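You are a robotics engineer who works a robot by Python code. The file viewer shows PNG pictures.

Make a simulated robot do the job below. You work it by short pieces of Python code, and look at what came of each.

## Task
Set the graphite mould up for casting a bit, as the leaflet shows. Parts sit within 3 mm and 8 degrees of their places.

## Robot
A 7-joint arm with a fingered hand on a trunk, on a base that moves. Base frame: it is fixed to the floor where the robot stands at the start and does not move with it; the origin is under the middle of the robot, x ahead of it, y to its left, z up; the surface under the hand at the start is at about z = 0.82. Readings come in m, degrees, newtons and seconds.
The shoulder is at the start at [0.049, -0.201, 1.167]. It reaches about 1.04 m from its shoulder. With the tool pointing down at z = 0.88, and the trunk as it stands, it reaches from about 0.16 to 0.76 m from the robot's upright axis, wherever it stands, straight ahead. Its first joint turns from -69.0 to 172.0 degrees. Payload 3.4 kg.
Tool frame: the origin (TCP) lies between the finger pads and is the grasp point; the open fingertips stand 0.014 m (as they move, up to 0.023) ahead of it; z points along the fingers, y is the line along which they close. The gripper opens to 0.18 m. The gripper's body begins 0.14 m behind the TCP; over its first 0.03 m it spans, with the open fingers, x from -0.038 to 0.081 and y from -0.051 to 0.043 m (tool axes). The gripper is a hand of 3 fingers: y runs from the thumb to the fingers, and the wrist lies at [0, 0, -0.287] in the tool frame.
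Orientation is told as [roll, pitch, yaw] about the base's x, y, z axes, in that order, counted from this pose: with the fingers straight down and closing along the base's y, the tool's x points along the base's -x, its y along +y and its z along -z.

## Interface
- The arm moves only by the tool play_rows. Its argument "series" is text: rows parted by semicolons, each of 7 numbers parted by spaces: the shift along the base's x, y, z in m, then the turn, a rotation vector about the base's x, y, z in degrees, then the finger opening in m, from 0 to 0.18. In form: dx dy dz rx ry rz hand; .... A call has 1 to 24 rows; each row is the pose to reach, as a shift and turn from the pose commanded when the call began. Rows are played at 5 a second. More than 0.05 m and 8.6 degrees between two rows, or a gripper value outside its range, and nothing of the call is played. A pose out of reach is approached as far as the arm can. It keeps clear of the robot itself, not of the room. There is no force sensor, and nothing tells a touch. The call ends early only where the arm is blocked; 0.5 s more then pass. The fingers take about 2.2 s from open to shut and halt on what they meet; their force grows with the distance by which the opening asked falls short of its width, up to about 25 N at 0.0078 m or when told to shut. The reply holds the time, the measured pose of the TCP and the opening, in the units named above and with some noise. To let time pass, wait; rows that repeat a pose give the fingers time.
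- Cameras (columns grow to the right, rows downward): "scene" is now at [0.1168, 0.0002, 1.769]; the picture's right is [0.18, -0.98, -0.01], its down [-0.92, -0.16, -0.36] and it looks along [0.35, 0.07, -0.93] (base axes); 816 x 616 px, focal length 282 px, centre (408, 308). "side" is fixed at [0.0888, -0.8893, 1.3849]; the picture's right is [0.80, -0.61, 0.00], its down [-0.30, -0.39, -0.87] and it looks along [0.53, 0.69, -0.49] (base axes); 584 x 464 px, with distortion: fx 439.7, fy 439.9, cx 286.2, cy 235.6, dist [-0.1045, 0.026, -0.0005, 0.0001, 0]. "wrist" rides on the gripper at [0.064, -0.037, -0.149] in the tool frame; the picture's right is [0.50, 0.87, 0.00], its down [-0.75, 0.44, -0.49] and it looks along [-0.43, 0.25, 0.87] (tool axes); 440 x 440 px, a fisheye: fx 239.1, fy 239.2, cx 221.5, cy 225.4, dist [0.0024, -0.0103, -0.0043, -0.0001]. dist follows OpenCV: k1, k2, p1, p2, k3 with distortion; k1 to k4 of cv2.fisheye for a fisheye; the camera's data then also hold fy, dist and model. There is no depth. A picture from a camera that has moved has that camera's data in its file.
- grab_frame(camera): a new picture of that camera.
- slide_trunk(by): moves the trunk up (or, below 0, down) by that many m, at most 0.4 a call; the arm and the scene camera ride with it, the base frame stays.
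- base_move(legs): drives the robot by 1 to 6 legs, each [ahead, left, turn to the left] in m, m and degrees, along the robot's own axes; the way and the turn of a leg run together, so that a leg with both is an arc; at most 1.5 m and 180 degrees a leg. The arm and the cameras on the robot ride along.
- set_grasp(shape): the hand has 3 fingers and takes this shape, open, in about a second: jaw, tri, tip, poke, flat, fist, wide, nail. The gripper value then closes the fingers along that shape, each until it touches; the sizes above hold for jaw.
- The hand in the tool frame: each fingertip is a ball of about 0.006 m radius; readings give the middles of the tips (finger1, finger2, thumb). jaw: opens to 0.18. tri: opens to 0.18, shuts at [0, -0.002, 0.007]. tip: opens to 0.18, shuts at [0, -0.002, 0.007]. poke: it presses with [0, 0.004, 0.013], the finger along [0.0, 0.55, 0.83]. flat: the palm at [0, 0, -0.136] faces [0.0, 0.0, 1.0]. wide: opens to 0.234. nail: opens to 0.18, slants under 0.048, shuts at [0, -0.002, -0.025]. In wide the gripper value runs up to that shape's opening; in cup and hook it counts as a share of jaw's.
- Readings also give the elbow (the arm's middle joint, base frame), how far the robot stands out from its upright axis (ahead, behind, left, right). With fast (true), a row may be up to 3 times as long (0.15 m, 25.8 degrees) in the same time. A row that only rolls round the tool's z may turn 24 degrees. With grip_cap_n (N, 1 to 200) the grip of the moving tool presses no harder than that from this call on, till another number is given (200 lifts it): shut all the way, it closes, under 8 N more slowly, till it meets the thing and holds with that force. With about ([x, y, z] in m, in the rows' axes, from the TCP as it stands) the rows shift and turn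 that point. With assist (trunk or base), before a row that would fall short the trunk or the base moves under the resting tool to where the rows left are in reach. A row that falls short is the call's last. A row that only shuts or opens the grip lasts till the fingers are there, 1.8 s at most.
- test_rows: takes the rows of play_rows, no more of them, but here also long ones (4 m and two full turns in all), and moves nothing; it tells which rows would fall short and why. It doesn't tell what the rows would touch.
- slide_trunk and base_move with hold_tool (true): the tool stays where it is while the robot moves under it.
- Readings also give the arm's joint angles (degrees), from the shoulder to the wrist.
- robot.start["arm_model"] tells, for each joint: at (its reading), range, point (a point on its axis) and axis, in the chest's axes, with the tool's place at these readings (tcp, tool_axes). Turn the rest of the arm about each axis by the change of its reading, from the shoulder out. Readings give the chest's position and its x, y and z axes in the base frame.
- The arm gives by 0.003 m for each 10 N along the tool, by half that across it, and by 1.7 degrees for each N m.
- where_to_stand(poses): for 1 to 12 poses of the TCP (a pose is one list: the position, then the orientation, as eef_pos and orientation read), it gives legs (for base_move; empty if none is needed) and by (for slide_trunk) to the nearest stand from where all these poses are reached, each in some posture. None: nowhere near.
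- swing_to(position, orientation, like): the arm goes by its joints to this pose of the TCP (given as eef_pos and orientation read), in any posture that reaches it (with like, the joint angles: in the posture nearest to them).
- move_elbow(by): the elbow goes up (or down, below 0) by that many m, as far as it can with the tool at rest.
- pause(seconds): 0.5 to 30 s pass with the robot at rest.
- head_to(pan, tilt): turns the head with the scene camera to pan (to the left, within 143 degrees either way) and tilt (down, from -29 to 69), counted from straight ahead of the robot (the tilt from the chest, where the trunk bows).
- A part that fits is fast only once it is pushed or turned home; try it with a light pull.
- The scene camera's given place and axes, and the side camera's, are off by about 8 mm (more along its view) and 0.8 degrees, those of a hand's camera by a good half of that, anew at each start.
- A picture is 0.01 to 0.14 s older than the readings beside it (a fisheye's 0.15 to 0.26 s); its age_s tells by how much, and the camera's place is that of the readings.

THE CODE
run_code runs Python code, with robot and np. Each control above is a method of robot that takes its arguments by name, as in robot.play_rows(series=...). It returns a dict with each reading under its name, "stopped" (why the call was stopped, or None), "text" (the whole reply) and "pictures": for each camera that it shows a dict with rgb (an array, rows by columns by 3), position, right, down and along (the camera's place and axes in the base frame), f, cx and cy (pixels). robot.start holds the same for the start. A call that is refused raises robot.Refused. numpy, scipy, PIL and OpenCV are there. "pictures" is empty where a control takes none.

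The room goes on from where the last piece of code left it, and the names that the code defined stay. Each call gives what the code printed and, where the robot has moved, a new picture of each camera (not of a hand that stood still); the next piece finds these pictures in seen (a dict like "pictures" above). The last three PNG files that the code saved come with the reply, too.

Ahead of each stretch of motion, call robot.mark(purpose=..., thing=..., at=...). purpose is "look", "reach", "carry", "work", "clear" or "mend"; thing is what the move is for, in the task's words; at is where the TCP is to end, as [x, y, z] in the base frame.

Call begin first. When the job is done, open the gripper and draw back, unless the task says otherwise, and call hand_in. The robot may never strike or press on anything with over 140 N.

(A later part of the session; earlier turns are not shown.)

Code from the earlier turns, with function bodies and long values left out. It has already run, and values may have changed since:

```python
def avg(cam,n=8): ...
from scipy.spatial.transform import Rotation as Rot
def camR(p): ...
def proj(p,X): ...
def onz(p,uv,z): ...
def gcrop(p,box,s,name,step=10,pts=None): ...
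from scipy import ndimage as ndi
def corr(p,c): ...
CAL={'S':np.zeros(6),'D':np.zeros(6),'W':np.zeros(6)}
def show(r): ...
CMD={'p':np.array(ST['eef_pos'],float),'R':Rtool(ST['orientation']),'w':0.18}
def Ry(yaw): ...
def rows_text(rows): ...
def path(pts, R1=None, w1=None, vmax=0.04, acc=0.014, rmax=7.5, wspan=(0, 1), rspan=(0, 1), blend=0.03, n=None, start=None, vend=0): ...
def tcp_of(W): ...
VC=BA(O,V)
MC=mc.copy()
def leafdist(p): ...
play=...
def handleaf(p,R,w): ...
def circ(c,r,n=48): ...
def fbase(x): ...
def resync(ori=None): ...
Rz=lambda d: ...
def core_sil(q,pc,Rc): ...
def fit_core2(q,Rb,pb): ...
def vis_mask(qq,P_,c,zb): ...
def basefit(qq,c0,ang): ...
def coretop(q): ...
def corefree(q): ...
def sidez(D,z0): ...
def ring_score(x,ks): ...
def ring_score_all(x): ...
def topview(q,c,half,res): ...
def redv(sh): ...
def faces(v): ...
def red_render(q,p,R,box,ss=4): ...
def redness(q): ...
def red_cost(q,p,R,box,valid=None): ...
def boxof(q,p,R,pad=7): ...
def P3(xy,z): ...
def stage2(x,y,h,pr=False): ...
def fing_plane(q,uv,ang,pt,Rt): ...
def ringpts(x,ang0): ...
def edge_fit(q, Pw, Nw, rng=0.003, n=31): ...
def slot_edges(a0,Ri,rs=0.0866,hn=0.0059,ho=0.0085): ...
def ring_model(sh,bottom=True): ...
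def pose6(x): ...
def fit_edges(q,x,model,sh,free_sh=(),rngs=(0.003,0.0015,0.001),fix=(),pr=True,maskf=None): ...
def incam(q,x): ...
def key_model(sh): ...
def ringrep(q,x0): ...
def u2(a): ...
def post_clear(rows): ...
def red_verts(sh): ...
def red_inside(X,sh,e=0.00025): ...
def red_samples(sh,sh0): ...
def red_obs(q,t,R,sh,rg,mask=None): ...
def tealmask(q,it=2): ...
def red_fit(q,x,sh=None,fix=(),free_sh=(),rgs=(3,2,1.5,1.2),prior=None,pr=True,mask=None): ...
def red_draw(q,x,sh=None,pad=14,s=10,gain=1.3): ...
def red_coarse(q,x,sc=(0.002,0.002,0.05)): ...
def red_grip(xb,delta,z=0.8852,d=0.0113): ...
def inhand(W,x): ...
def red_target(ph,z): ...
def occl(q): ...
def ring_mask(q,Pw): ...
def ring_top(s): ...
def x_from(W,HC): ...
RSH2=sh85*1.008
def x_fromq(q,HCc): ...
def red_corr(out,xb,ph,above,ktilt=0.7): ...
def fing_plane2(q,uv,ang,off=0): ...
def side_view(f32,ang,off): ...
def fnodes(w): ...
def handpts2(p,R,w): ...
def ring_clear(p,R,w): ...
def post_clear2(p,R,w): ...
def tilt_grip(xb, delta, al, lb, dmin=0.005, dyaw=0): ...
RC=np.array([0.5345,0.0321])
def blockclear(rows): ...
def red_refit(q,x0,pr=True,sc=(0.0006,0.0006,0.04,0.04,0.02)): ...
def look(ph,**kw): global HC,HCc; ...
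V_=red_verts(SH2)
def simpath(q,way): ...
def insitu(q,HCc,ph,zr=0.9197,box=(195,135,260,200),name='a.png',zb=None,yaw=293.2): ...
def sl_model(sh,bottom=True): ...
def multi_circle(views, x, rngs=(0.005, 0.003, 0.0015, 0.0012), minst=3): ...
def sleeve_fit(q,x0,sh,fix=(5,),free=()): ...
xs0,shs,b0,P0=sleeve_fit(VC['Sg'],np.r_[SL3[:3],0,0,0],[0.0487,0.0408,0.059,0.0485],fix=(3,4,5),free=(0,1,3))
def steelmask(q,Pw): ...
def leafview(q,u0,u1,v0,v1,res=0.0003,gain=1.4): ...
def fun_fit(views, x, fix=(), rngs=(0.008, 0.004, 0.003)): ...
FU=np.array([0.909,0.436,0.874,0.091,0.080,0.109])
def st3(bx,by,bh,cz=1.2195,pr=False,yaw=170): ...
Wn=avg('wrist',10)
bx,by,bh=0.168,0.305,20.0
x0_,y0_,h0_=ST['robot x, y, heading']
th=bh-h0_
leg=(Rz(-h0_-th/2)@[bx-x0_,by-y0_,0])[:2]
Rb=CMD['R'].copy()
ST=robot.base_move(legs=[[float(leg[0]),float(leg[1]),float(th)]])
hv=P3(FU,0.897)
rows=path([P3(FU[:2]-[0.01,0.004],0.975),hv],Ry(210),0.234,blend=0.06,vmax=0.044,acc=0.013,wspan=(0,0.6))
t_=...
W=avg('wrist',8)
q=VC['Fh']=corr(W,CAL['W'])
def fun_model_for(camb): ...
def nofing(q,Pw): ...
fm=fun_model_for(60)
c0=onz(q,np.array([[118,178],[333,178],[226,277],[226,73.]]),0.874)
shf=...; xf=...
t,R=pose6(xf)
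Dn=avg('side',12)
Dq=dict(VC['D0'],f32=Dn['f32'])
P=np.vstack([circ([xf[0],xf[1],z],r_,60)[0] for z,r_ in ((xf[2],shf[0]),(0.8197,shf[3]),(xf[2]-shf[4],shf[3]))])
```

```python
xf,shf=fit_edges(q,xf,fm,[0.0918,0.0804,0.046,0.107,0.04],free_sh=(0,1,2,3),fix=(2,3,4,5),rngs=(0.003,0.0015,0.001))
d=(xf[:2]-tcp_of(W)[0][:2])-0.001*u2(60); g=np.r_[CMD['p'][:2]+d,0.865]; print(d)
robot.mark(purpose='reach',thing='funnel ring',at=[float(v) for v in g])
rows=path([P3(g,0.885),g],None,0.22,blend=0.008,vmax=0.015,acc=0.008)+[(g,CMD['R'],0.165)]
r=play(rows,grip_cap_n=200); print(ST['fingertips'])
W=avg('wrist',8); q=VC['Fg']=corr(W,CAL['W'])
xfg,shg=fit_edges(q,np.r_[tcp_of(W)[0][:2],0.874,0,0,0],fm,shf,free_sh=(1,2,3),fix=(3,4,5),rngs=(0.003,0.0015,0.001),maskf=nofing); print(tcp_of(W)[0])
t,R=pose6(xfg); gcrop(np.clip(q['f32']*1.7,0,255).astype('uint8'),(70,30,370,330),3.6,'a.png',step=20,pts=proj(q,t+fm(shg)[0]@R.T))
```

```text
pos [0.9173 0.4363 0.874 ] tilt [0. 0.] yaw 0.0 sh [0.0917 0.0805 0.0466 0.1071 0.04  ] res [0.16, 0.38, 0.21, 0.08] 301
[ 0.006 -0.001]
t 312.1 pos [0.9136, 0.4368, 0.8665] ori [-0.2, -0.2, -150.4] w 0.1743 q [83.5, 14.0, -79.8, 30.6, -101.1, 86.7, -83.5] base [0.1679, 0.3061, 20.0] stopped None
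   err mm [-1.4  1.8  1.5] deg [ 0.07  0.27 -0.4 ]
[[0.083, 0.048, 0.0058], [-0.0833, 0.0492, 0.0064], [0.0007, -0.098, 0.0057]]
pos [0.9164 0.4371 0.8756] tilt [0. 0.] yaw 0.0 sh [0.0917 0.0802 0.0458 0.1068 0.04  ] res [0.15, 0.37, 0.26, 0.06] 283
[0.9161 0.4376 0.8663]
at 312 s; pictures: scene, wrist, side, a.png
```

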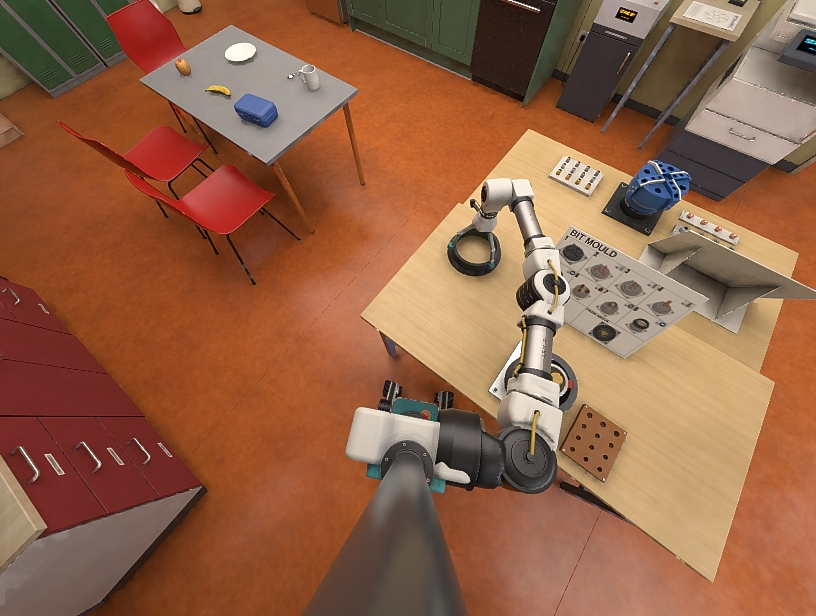

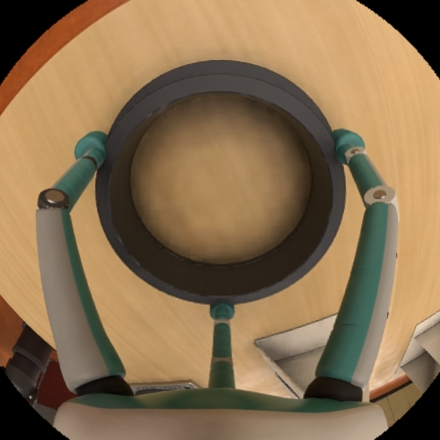

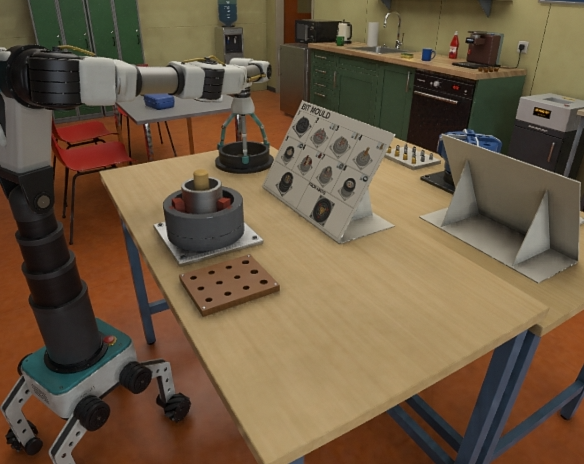

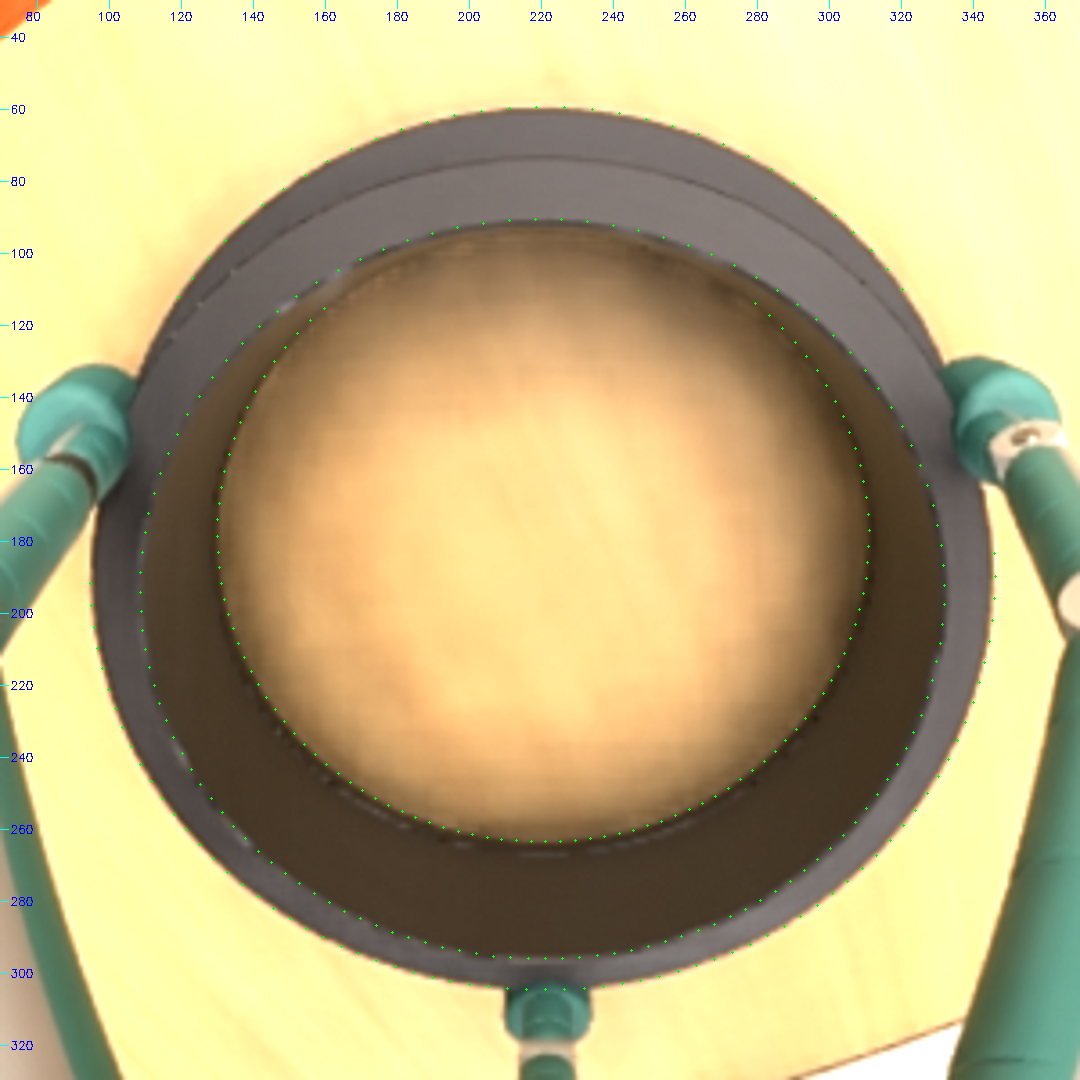

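```python
OFF=np.array([-0.002,0.002,0.0005]); p0=CMD['p']; tgt=np.r_[RC-OFF[:2],0.984]
robot.mark(purpose='carry',thing='funnel ring',at=[float(tgt[0]),float(tgt[1]),0.957])
rows=path([P3(p0+[-0.004,-0.002,0],0.945),P3((0.69,0.27),1.061),P3(tgt,1.061),tgt],blend=[0.05,0.08,0.025],vmax=0.038,acc=0.009)
def funleaf(p_): return min(leafdist(p_+v) for z in (-0.047,0.01) for v in circ([0,0,z],0.108,24)[0])
print(len(rows),[(round(float(np.linalg.norm(p_[:2]-RC)),3),round(float(p_[2]-0.048),3)) for p_,R_,w_ in rows],min(funleaf(r_[0]) for r_ in rows),min(handleaf(*r_) for r_ in rows))
t_=robot.test_rows(series=rows_text(rows))['text']; assert 'every row' in t_, t_
r=play(rows); print(ST['fingertips'])
Wn=avg('wrist',10); q=corr(Wn,CAL['W'])
gcrop(np.clip(q['f32']*1.9,0,255).astype('uint8'),(70,30,370,330),3.6,'a.png',step=20)
Dn=avg('side',12); gcrop(np.clip(Dn['f32']*1.9,0,255).astype('uint8'),(150,150,260,245),10,'c.png',step=10)
```

```text
25 [(0.554, 0.821), (0.553, 0.834), (0.552, 0.855), (0.544, 0.884), (0.519, 0.909), (0.487, 0.924), (0.455, 0.938), (0.422, 0.952), (0.39, 0.966), (0.358, 0.98), (0.325, 0.993), (0.291, 1.003), (0.256, 1.01), (0.22, 1.013), (0.184, 1.013), (0.148, 1.013), (0.112, 1.013), (0.076, 1.013), (0.04, 1.013), (0.008, 1.008), (0.003, 0.984), (0.003, 0.963), (0.003, 0.948), (0.003, 0.939), (0.003, 0.936)] 0.07666193400619618 0.1387207969703973
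Traceback (most recent call last):
  File "code153", line 6, in <module>
    t_=robot.test_rows(series=rows_text(rows))['text']; assert 'every row' in t_, t_
       ~~~~~~~~~~~~~~~^^^^^^^^^^^^^^^^^^^^^^^^
Refused: the rows must be a list of 1 to 24 entries
at 312 s; pictures: none, as the robot has not moved
```

```python
rows=path([P3(p0+[-0.004,-0.002,0],0.945),P3((0.69,0.27),1.061),P3(tgt,1.061),tgt],blend=[0.05,0.08,0.025],vmax=0.041,acc=0.0095)
print(len(rows),[(round(float(np.linalg.norm(p_[:2]-RC)),3),round(float(p_[2]-0.048),3)) for p_,R_,w_ in rows[11:]])
t_=robot.test_rows(series=rows_text(rows))['text']; assert 'every row' in t_, t_
robot.mark(purpose='carry',thing='funnel ring',at=[float(tgt[0]),float(tgt[1]),0.957])
r=play(rows); print(ST['fingertips'])
Wn=avg('wrist',10); q=corr(Wn,CAL['W'])
gcrop(np.clip(q['f32']*1.9,0,255).astype('uint8'),(70,30,370,330),3.6,'a.png',step=20)
Dn=avg('side',12); gcrop(np.clip(Dn['f32']*1.9,0,255).astype('uint8'),(150,150,260,245),10,'c.png',step=10)
```

```text
23 [(0.252, 1.01), (0.211, 1.013), (0.171, 1.013), (0.131, 1.013), (0.09, 1.013), (0.05, 1.013), (0.014, 1.012), (0.003, 0.988), (0.003, 0.965), (0.003, 0.949), (0.003, 0.939), (0.003, 0.936)]
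t 317.3 pos [0.5365, 0.0304, 0.9832] ori [0.0, -0.2, -150.4] w 0.1744 q [82.7, 106.7, -73.2, 135.0, -83.1, 93.4, -70.8] base [0.1679, 0.3061, 20.0] stopped None
   err mm [ 0.   0.3 -0.8] deg [-0.1   0.17 -0.4 ]
[[0.0825, 0.0489, 0.0057], [-0.0833, 0.0492, 0.0064], [0.0011, -0.0971, 0.0051]]
at 317 s; pictures: scene, wrist, side, a.png, c.png
```

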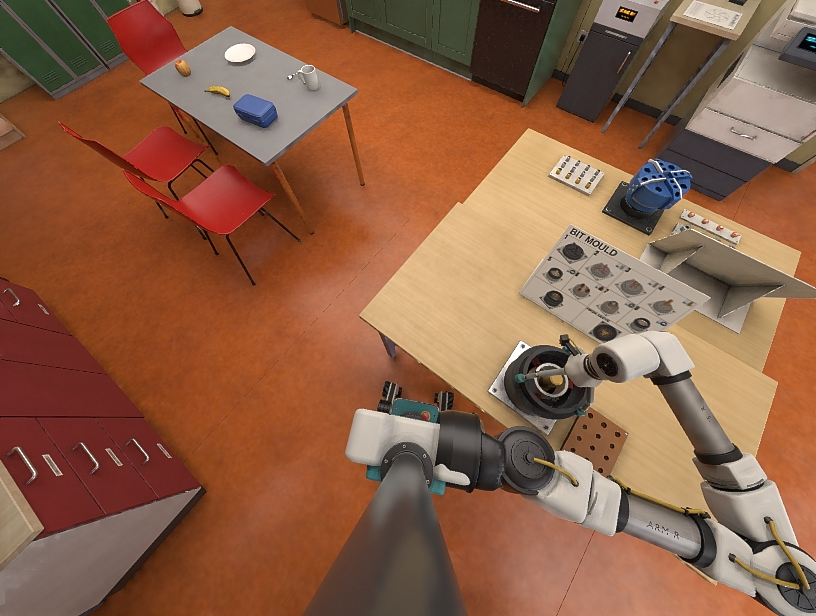

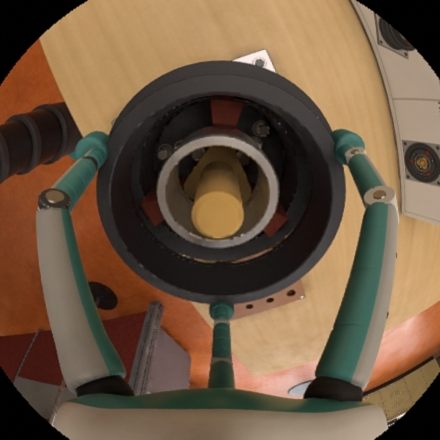

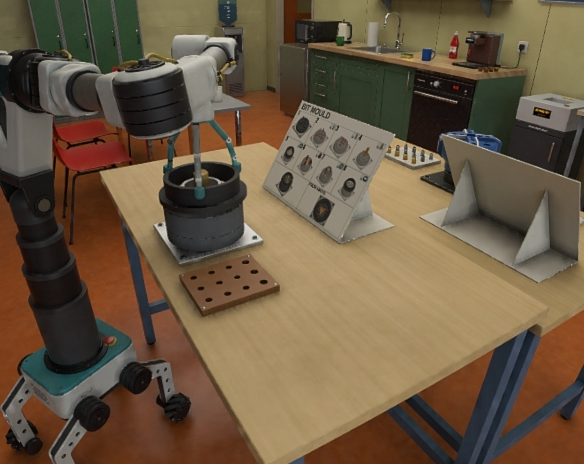

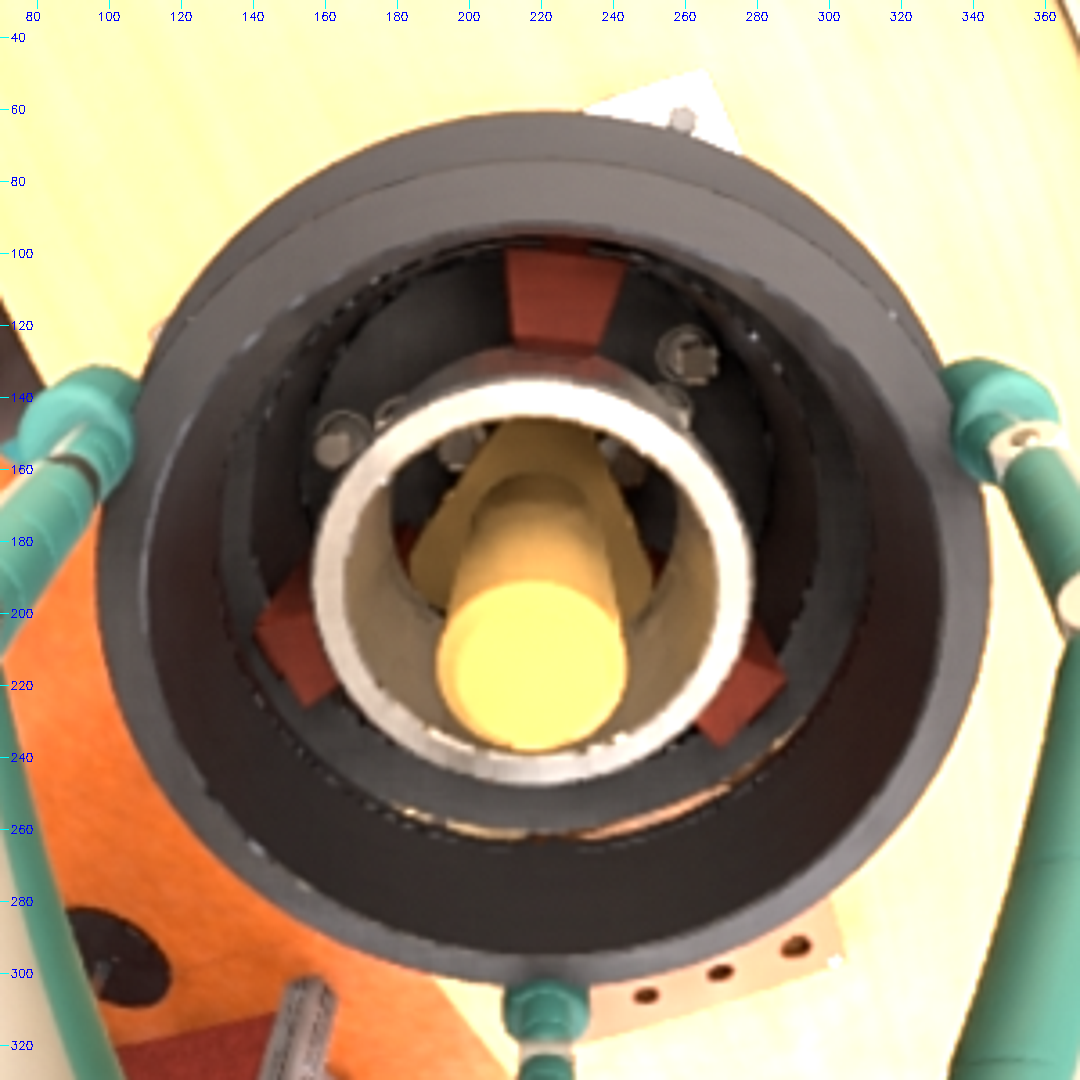

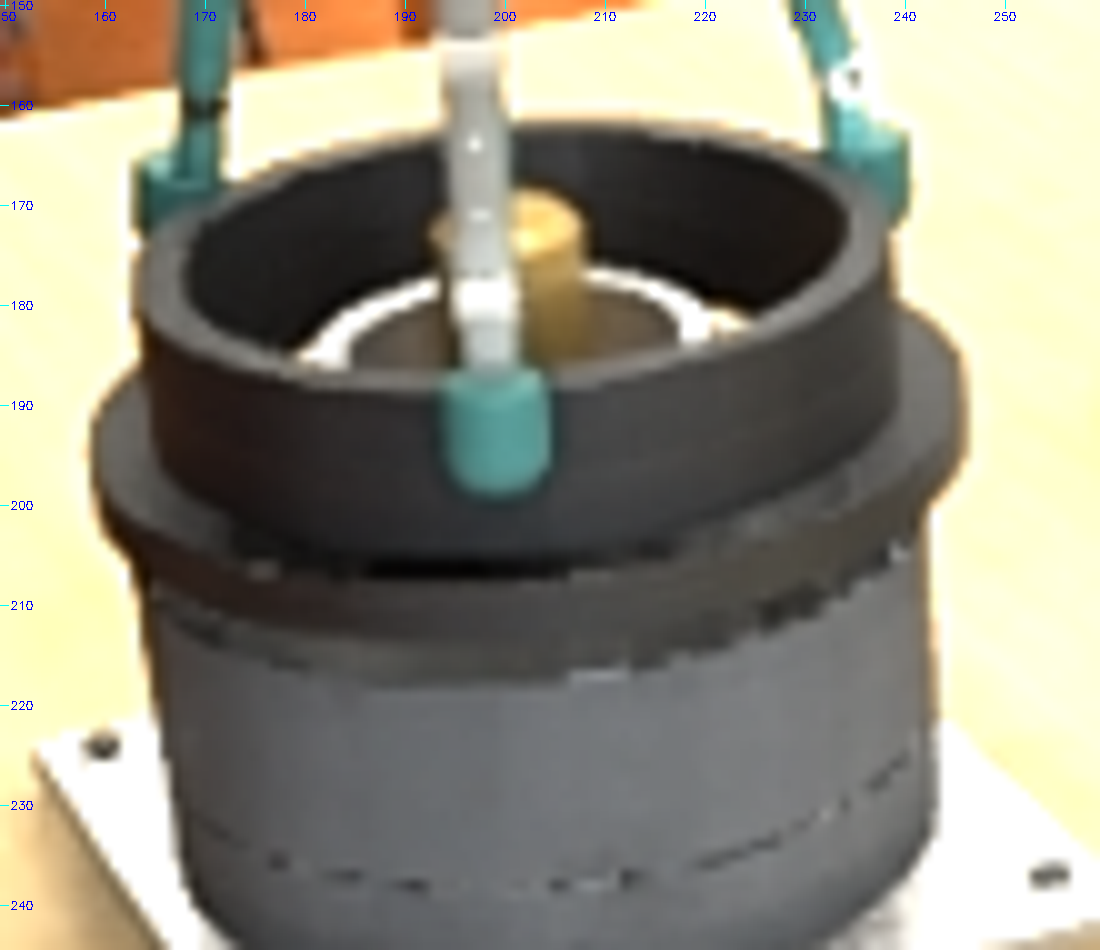

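```python
qs_=VC['S_seat']; qs_.pop('oc',None)
xs,_,b,P=sleeve_fit(qs_,np.r_[RC,0.9635,0,0,0],shs,fix=(3,4,5))
def steelmask(q,Pw):
    v=q['position']-Pw; X=Pw+v*((xs[2]-Pw[:,2])/v[:,2])[:,None]; return ring_mask(q,Pw)&(np.linalg.norm(X[:,:2]-xs[:2],axis=1)>0.053)
xr0,_=fit_edges(qs_,[RC[0],RC[1],0.9197,0,0,np.radians(293.1)],ring_top,RSH2,fix=(3,4,5),maskf=steelmask,rngs=(0.003,0.002,0.001))
SOFF=xs[:3]-xr0[:3]; print('sleeve top - ring top',SOFF)
def fun_top(sh):
    P,N,l=fm(sh); k=l!=2; return P[k],N[k],l[k]
def sl_top(sh):
    P1,N1=circ([0,0,0],sh[0],90); P2,N2=circ([0,0,0],sh[1],90); return np.r_[P1,P2],np.r_[N1,N2],np.r_[np.zeros(90),np.ones(90)]
xg_top,_=fit_edges(VC['Fg'],xfg,fun_top,shg,fix=(5,),rngs=(0.0015,0.001),maskf=nofing)
def funrep(q,Dn):
    t0=q['position']+camR(q).T@incam(VC['Fg'],xfg)[0]
    xf,_=fit_edges(q,np.r_[t0,0,0,0],fun_top,shg,fix=(5,),rngs=(0.003,0.0015,0.001),maskf=nofing); t,R=pose6(xf); bf=t+R@[0,0,-0.0555]
    print('incam',incam(q,xf)[0],incam(VC['Fg'],xg_top)[0],'turn',np.degrees(Rot.from_matrix(incam(q,xf)[1]@incam(VC['Fg'],xg_top)[1].T).as_rotvec()).round(2))
    def nopost(q,Pw):
        a=q['f32']; gold=ndi.binary_dilation((a[:,:,0]-a[:,:,2])/(a[:,:,0]+8)>0.56,iterations=2); uv=np.round(proj(q,Pw)).astype(int); return ~gold[uv[:,1],uv[:,0]]
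    c=onz(q,np.array([[218,191.]]),0.965)[0]
    x_s,_=fit_edges(q,np.r_[c,0,0,0],sl_top,shs[:2],fix=(3,4,5),rngs=(0.003,0.002,0.001,0.001),maskf=nopost)
    rc=x_s[:3]-SOFF; print('ring centre',rc.round(4),'funnel bottom',bf.round(4),'offset mm',((bf-rc)*1000).round(1))
    Po,_=circ(rc,0.0992,120); Pi_,_=circ(rc,0.078,120)
    pts=[np.r_[rc[:2]+0.0756*u2(a),rc[2]-0.0487]+np.array([V_[k] for k in ('TO+','TO-','TI+','TI-')])@Rz(a).T for a in (53,173,293)]
    gcrop(np.clip(q['f32']*2.3,0,255).astype('uint8'),(100,50,350,300),4.4,'a.png',step=20,pts=proj(q,np.vstack([t+fm(shg)[0]@R.T,x_s[:3]+sl_top(shs)[0],Po[60:110],Pi_]+pts)))
    Dq=dict(VC['D0'],f32=Dn['f32']); sh_=np.r_[RC,0.92]-rc
    gcrop(np.clip(Dn['f32']*1.5,0,255).astype('uint8'),(150,150,260,245),10,'c.png',step=10,pts=proj(Dq,np.vstack([sh_+t+circ([0,0,z],r_,90)[0]@R.T for z,r_ in ((0,shg[0]),(-0.0555,0.1075))]+[Po+sh_])))
    return xf,bf,rc
xf,bf,rc=funrep(q,Dn)
```

```text
pos [0.5352 0.0325 0.9655] tilt [0. 0.] yaw 0.0 sh [0.0485 0.0413 0.059  0.0501] res [0.15, 0.25, 0.28, 0.14] 168
pos [0.5347 0.0328 0.9201] tilt [0. 0.] yaw 293.1 sh [0.0992 0.078  0.0541 0.087  0.0061 0.0088] res [0.13, 0.18, None, None] 179
sleeve top - ring top [ 0.0005 -0.0002  0.0454]
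pos [0.9167 0.4369 0.8756] tilt [0.13 0.24] yaw 0.0 sh [0.0917 0.0802 0.0458 0.1068 0.04  ] res [0.17, 0.35, None, 0.08] 196
pos [0.5399 0.03   0.9915] tilt [0.26 0.43] yaw 0.0 sh [0.0917 0.0802 0.0458 0.1068 0.04  ] res [0.19, 0.31, None, 0.1] 206
incam [ 0.     -0.0083  0.1639] [-0.0009 -0.0083  0.1628] turn [ 0.12 -0.28 -0.24]
pos [0.5424 0.0384 0.9711] tilt [0. 0.] yaw 0.0 sh [0.0485 0.0413] res [0.4, 0.46] 71
ring centre [0.5419 0.0386 0.9257] funnel bottom [0.5395 0.0302 0.936 ] offset mm [-2.4 -8.4 10.3]
at 317 s; pictures: a.png, c.png
```

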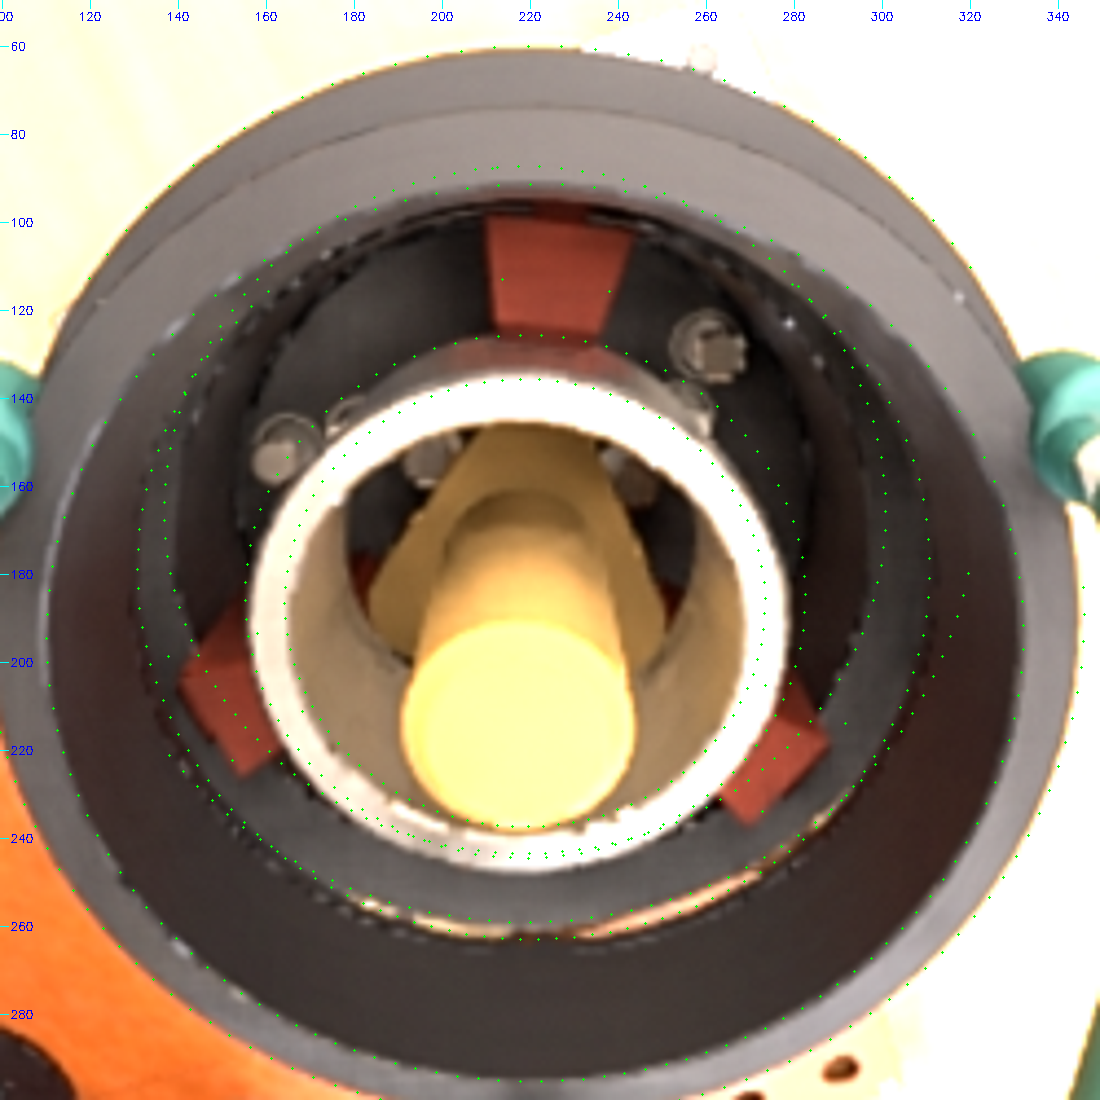

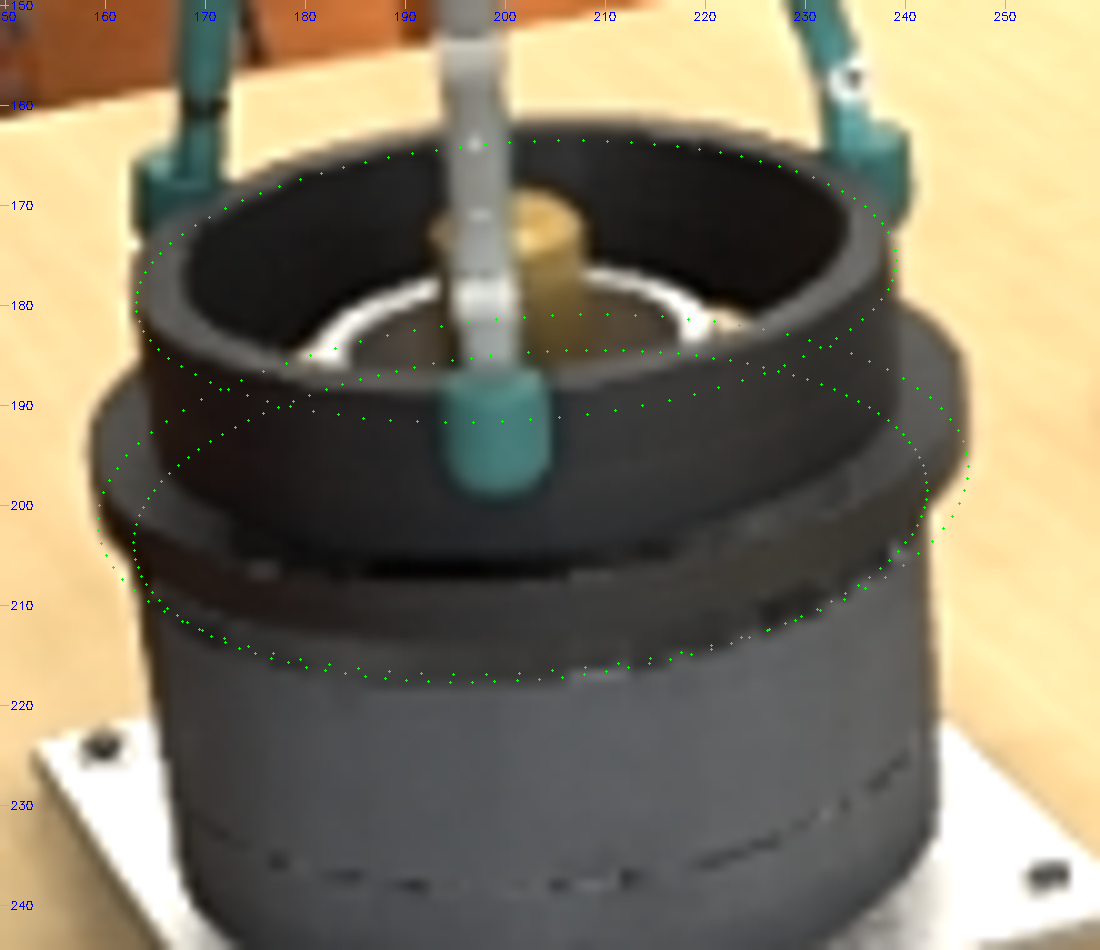

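```python
def funrep(q,Dn,c):
    t0=q['position']+camR(q).T@incam(VC['Fg'],xfg)[0]
    xf,_=fit_edges(q,np.r_[t0,0,0,0],fun_top,shg,fix=(5,),rngs=(0.003,0.0015,0.001),maskf=nofing); t,R=pose6(xf); bf=t+R@[0,0,-0.0555]
    def nopost(q,Pw):
        a=q['f32']; gold=ndi.binary_dilation((a[:,:,0]-a[:,:,2])/(a[:,:,0]+8)>0.56,iterations=2); uv=np.round(proj(q,Pw)).astype(int); return ~gold[uv[:,1],uv[:,0]]
    x_s,_=fit_edges(q,np.r_[c,0,0,0],sl_top,shs[:2],fix=(2,3,4,5),rngs=(0.003,0.002),maskf=nopost)
    x_s,_=fit_edges(q,x_s,sl_top,shs[:2],fix=(3,4,5),rngs=(0.0015,0.001,0.001),maskf=nopost)
    rc=x_s[:3]-SOFF; print('ring centre',rc.round(4),'funnel bottom',bf.round(4),'offset mm',((bf-rc)*1000).round(1))
    Po,_=circ(rc,0.0992,120); Pi_,_=circ(rc,0.078,120)
    pts=[np.r_[rc[:2]+0.0756*u2(a),rc[2]-0.048]+np.array([V_[k] for k in ('TO+','TO-','TI+','TI-')])@Rz(a).T for a in (53,173,293)]
    gcrop(np.clip(q['f32']*2.3,0,255).astype('uint8'),(100,50,350,300),4.4,'a.png',step=20,pts=proj(q,np.vstack([t+fm(shg)[0]@R.T,x_s[:3]+sl_top(shs)[0],Po[60:110],Pi_]+pts)))
    Dq=dict(VC['D0'],f32=Dn['f32']); sh_=np.r_[RC,0.92]-rc
    gcrop(np.clip(Dn['f32']*1.5,0,255).astype('uint8'),(150,150,260,245),10,'c.png',step=10,pts=proj(Dq,np.vstack([sh_+t+circ([0,0,z],r_,90)[0]@R.T for z,r_ in ((0,shg[0]),(-0.0555,0.1075))]+[Po+sh_])))
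    return xf,bf,rc
c=onz(q,np.array([[218,134.5],[218,247]]),0.9645).mean(0); print(c)
xf,bf,rc=funrep(q,Dn,c)
```

```text
[0.5382 0.0326 0.9645]
pos [0.5399 0.03   0.9915] tilt [0.26 0.43] yaw 0.0 sh [0.0917 0.0802 0.0458 0.1068 0.04  ] res [0.19, 0.31, None, 0.1] 206
pos [0.5372 0.0325 0.9645] tilt [0. 0.] yaw 0.0 sh [0.0485 0.0413] res [0.21, 0.33] 156
pos [0.5371 0.0324 0.9643] tilt [0. 0.] yaw 0.0 sh [0.0485 0.0413] res [0.17, 0.3] 140
ring centre [0.5366 0.0326 0.9189] funnel bottom [0.5395 0.0302 0.936 ] offset mm [ 2.9 -2.4 17.1]
at 317 s; pictures: a.png, c.png
```

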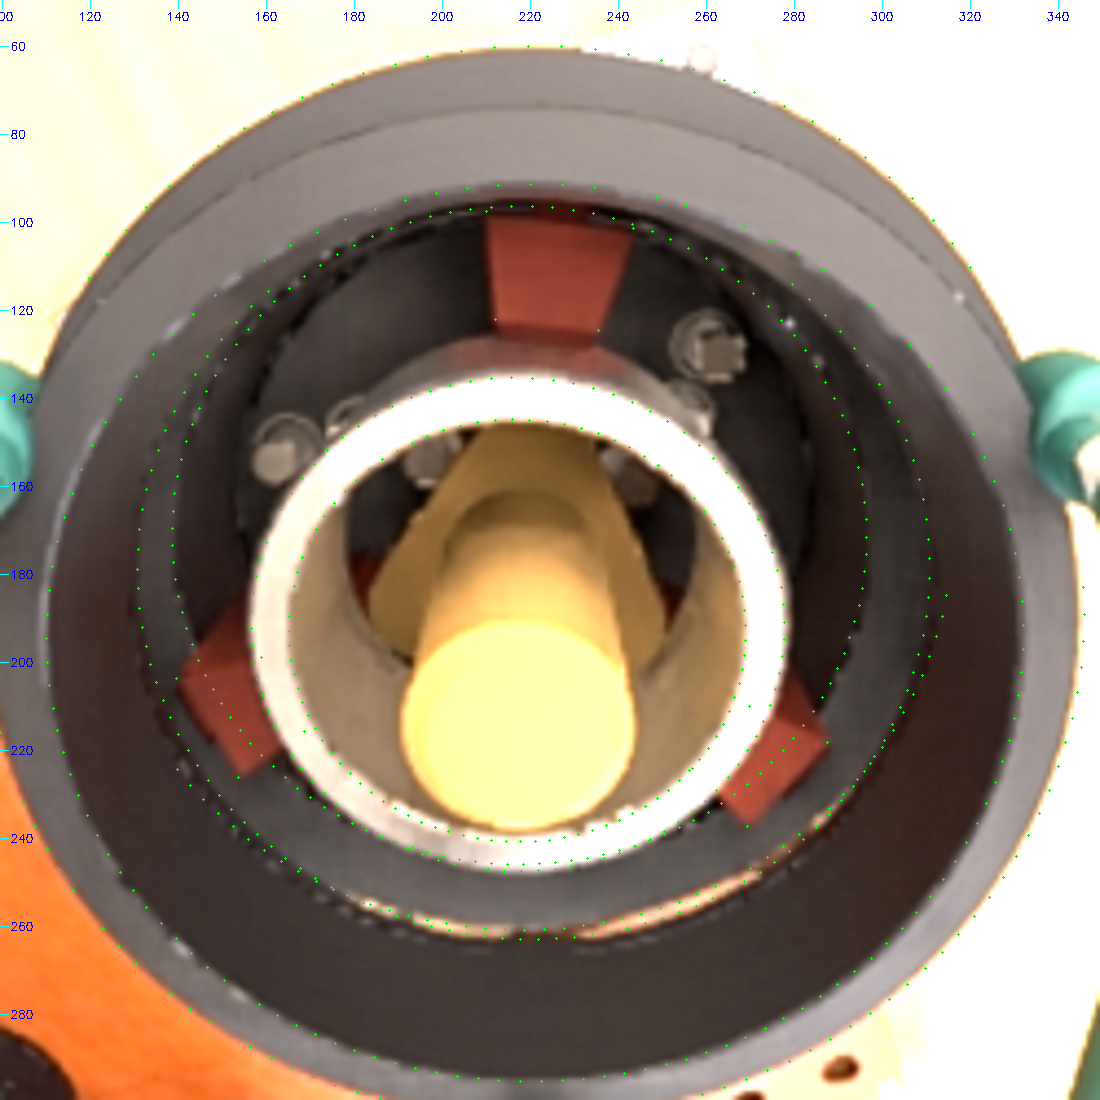

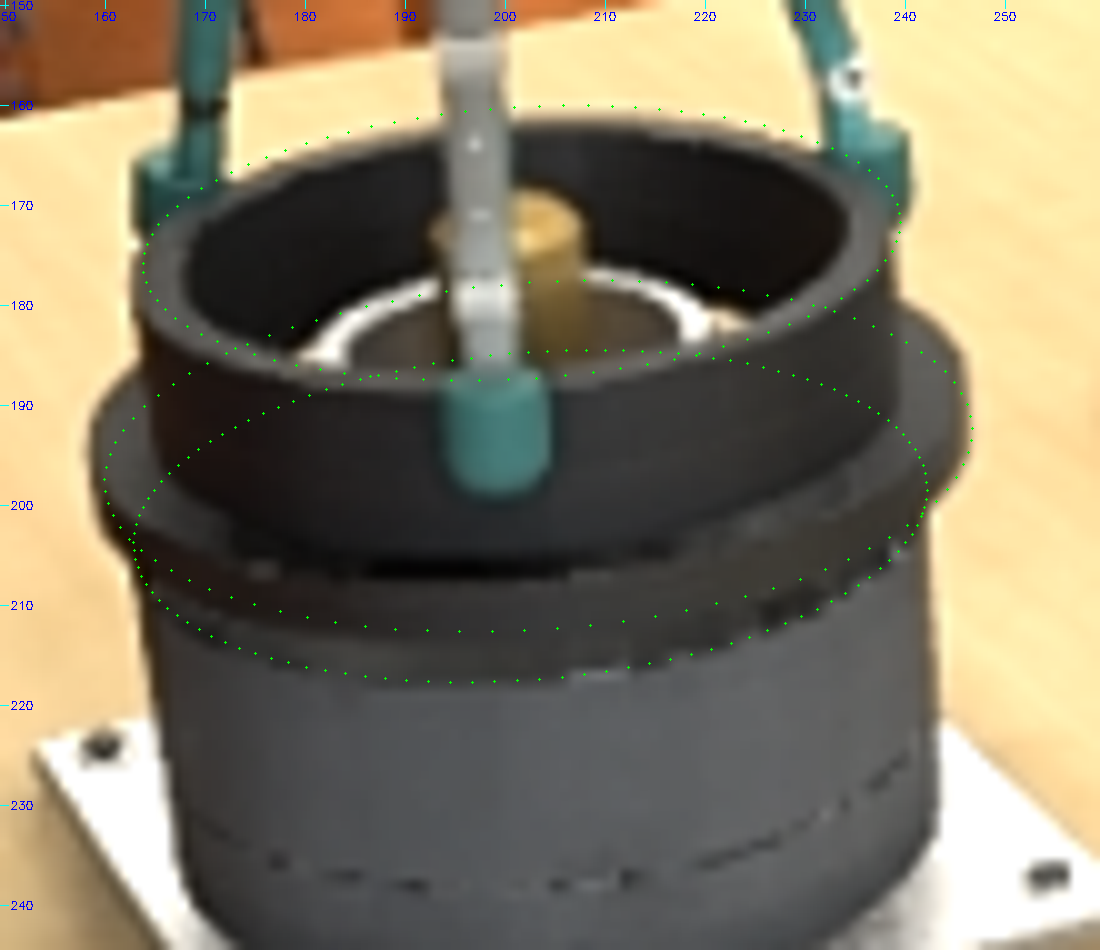

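```python
p1=CMD['p']+[-0.0021,0.0017,-0.010]; R1=Rot.from_rotvec(np.radians([-0.1,-0.25,0])).as_matrix()@CMD['R']
robot.mark(purpose='carry',thing='funnel ring',at=[float(p1[0]),float(p1[1]),0.957])
r=play(path([p1],R1,n=3)); ST=robot.pause(seconds=0.5); show(ST)
Wn=avg('wrist',10); q=corr(Wn,CAL['W']); Dn=avg('side',12)
xf,bf,rc=funrep(q,Dn,np.r_[tcp_of(Wn)[0][:2]+[0.0,0.0],0.9645])
```

```text
t 318.6 pos [0.5352, 0.0314, 0.9736] ori [0.4, 0.3, -150.3] w 0.1748 q [82.0, 107.2, -74.3, 136.1, -84.6, 91.6, -70.3] base [0.1679, 0.3061, 20.0] stopped None
   err mm [ 0.8 -0.4 -0.4] deg [-0.1  -0.21 -0.3 ]
t 319.1 pos [0.5352, 0.0313, 0.9736] ori [0.4, 0.3, -150.3] w 0.1748 q [82.0, 107.2, -74.3, 136.1, -84.6, 91.6, -70.3] base [0.1679, 0.3061, 20.0] stopped None
pos [0.5377 0.0311 0.9831] tilt [ 0.01 -0.  ] yaw 0.0 sh [0.0917 0.0802 0.0458 0.1068 0.04  ] res [0.18, 0.29, None, 0.12] 206
pos [0.537  0.0316 0.9645] tilt [0. 0.] yaw 0.0 sh [0.0485 0.0413] res [0.26, 0.3] 164
pos [0.537  0.0317 0.9651] tilt [0. 0.] yaw 0.0 sh [0.0485 0.0413] res [0.15, 0.28] 149
ring centre [0.5365 0.0319 0.9197] funnel bottom [0.5377 0.0311 0.9276] offset mm [ 1.2 -0.8  7.9]
at 319 s; pictures: scene, wrist, side, a.png, c.png
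```

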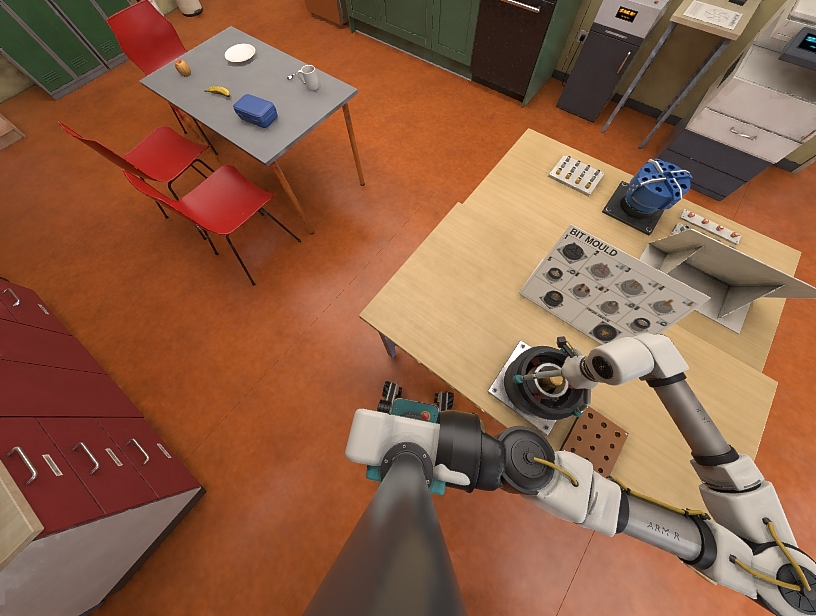

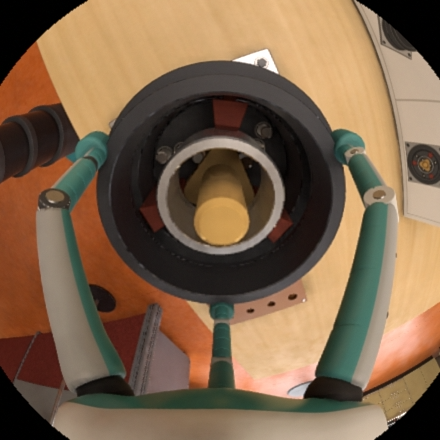

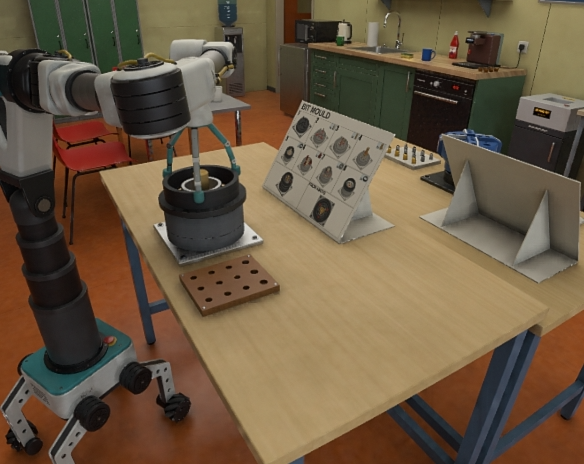

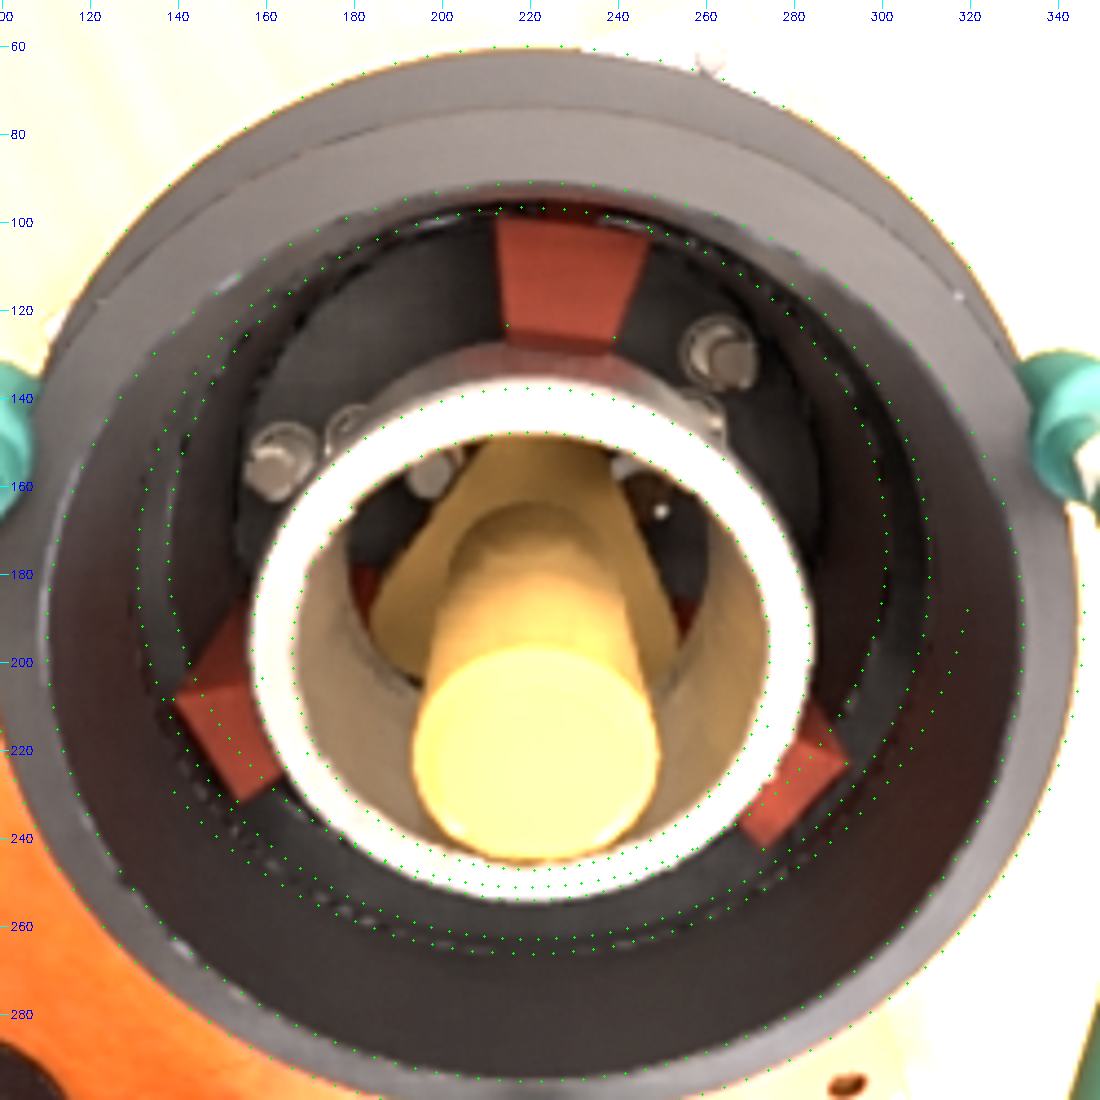

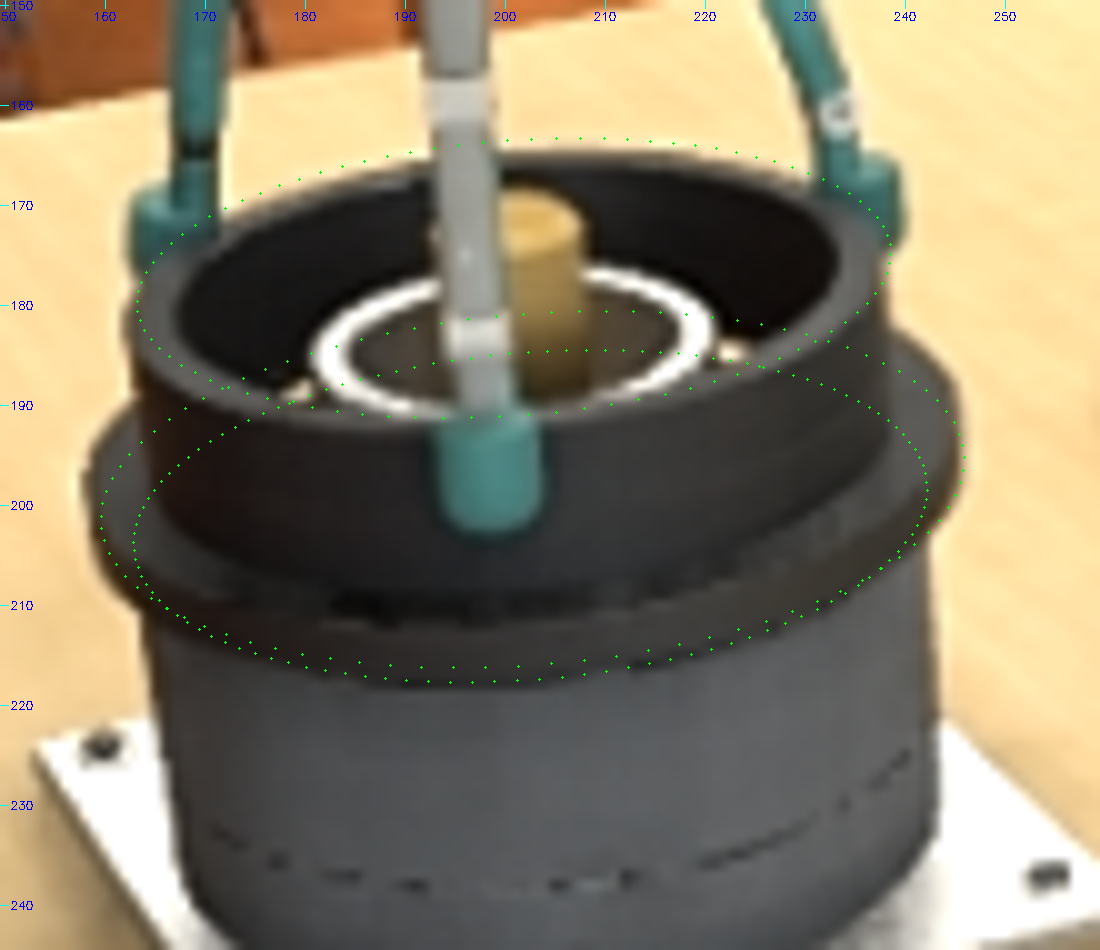

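```python
p1=CMD['p']+[-0.0004,0.0006,0]; R1=CMD['R']; w=CMD['w']
robot.mark(purpose='carry',thing='funnel ring',at=[float(p1[0]),float(p1[1]),0.958])
r=play([(p1+[0,0,z],R1,w) for z in (-0.001,-0.0035,-0.007,-0.010,-0.0115)])
e=ST['eef_pos'][2]-CMD['p'][2]; print('z err',e)
if e<0.0012:
    p2=CMD['p'].copy(); r=play([(p2+[0,0,z],R1,w) for z in (-0.002,-0.0045,-0.006)]); print('z err',ST['eef_pos'][2]-CMD['p'][2])
Wn=avg('wrist',10); q=corr(Wn,CAL['W']); Dn=avg('side',12)
xf,bf,rc=funrep(q,Dn,np.r_[rc[:2]+SOFF[:2],0.9645])
```

```text
t 320.7 pos [0.5362, 0.0328, 0.9633] ori [0.4, 0.3, -150.4] w 0.1749 q [81.0, 107.4, -75.7, 136.3, -86.1, 89.7, -70.2] base [0.1679, 0.3061, 20.0] stopped None
   err mm [2.2 0.4 0.8] deg [-0.1  -0.21 -0.4 ]
z err 0.0007999999999999119
t 322.0 pos [0.5352, 0.0336, 0.961] ori [-0.1, 0.1, -150.3] w 0.1739 q [80.6, 107.2, -76.0, 135.8, -85.9, 89.3, -70.7] base [0.1679, 0.3061, 20.0] stopped None
   err mm [1.2 1.2 4.5] deg [ 0.24  0.21 -0.3 ]
z err 0.0044999999999998375
pos [0.537  0.0311 0.9692] tilt [0.5 0.4] yaw 0.0 sh [0.0917 0.0802 0.0458 0.1068 0.04  ] res [0.23, 0.31, None, 0.13] 200
pos [0.5366 0.0307 0.9645] tilt [0. 0.] yaw 0.0 sh [0.0485 0.0413] res [0.26, 0.37] 161
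pos [0.5365 0.0305 0.9643] tilt [0. 0.] yaw 0.0 sh [0.0485 0.0413] res [0.17, 0.37] 150
ring centre [0.5359 0.0308 0.919 ] funnel bottom [0.5366 0.0315 0.9137] offset mm [ 0.7  0.8 -5.2]
at 322 s; pictures: scene, wrist, side, a.png, c.png
```

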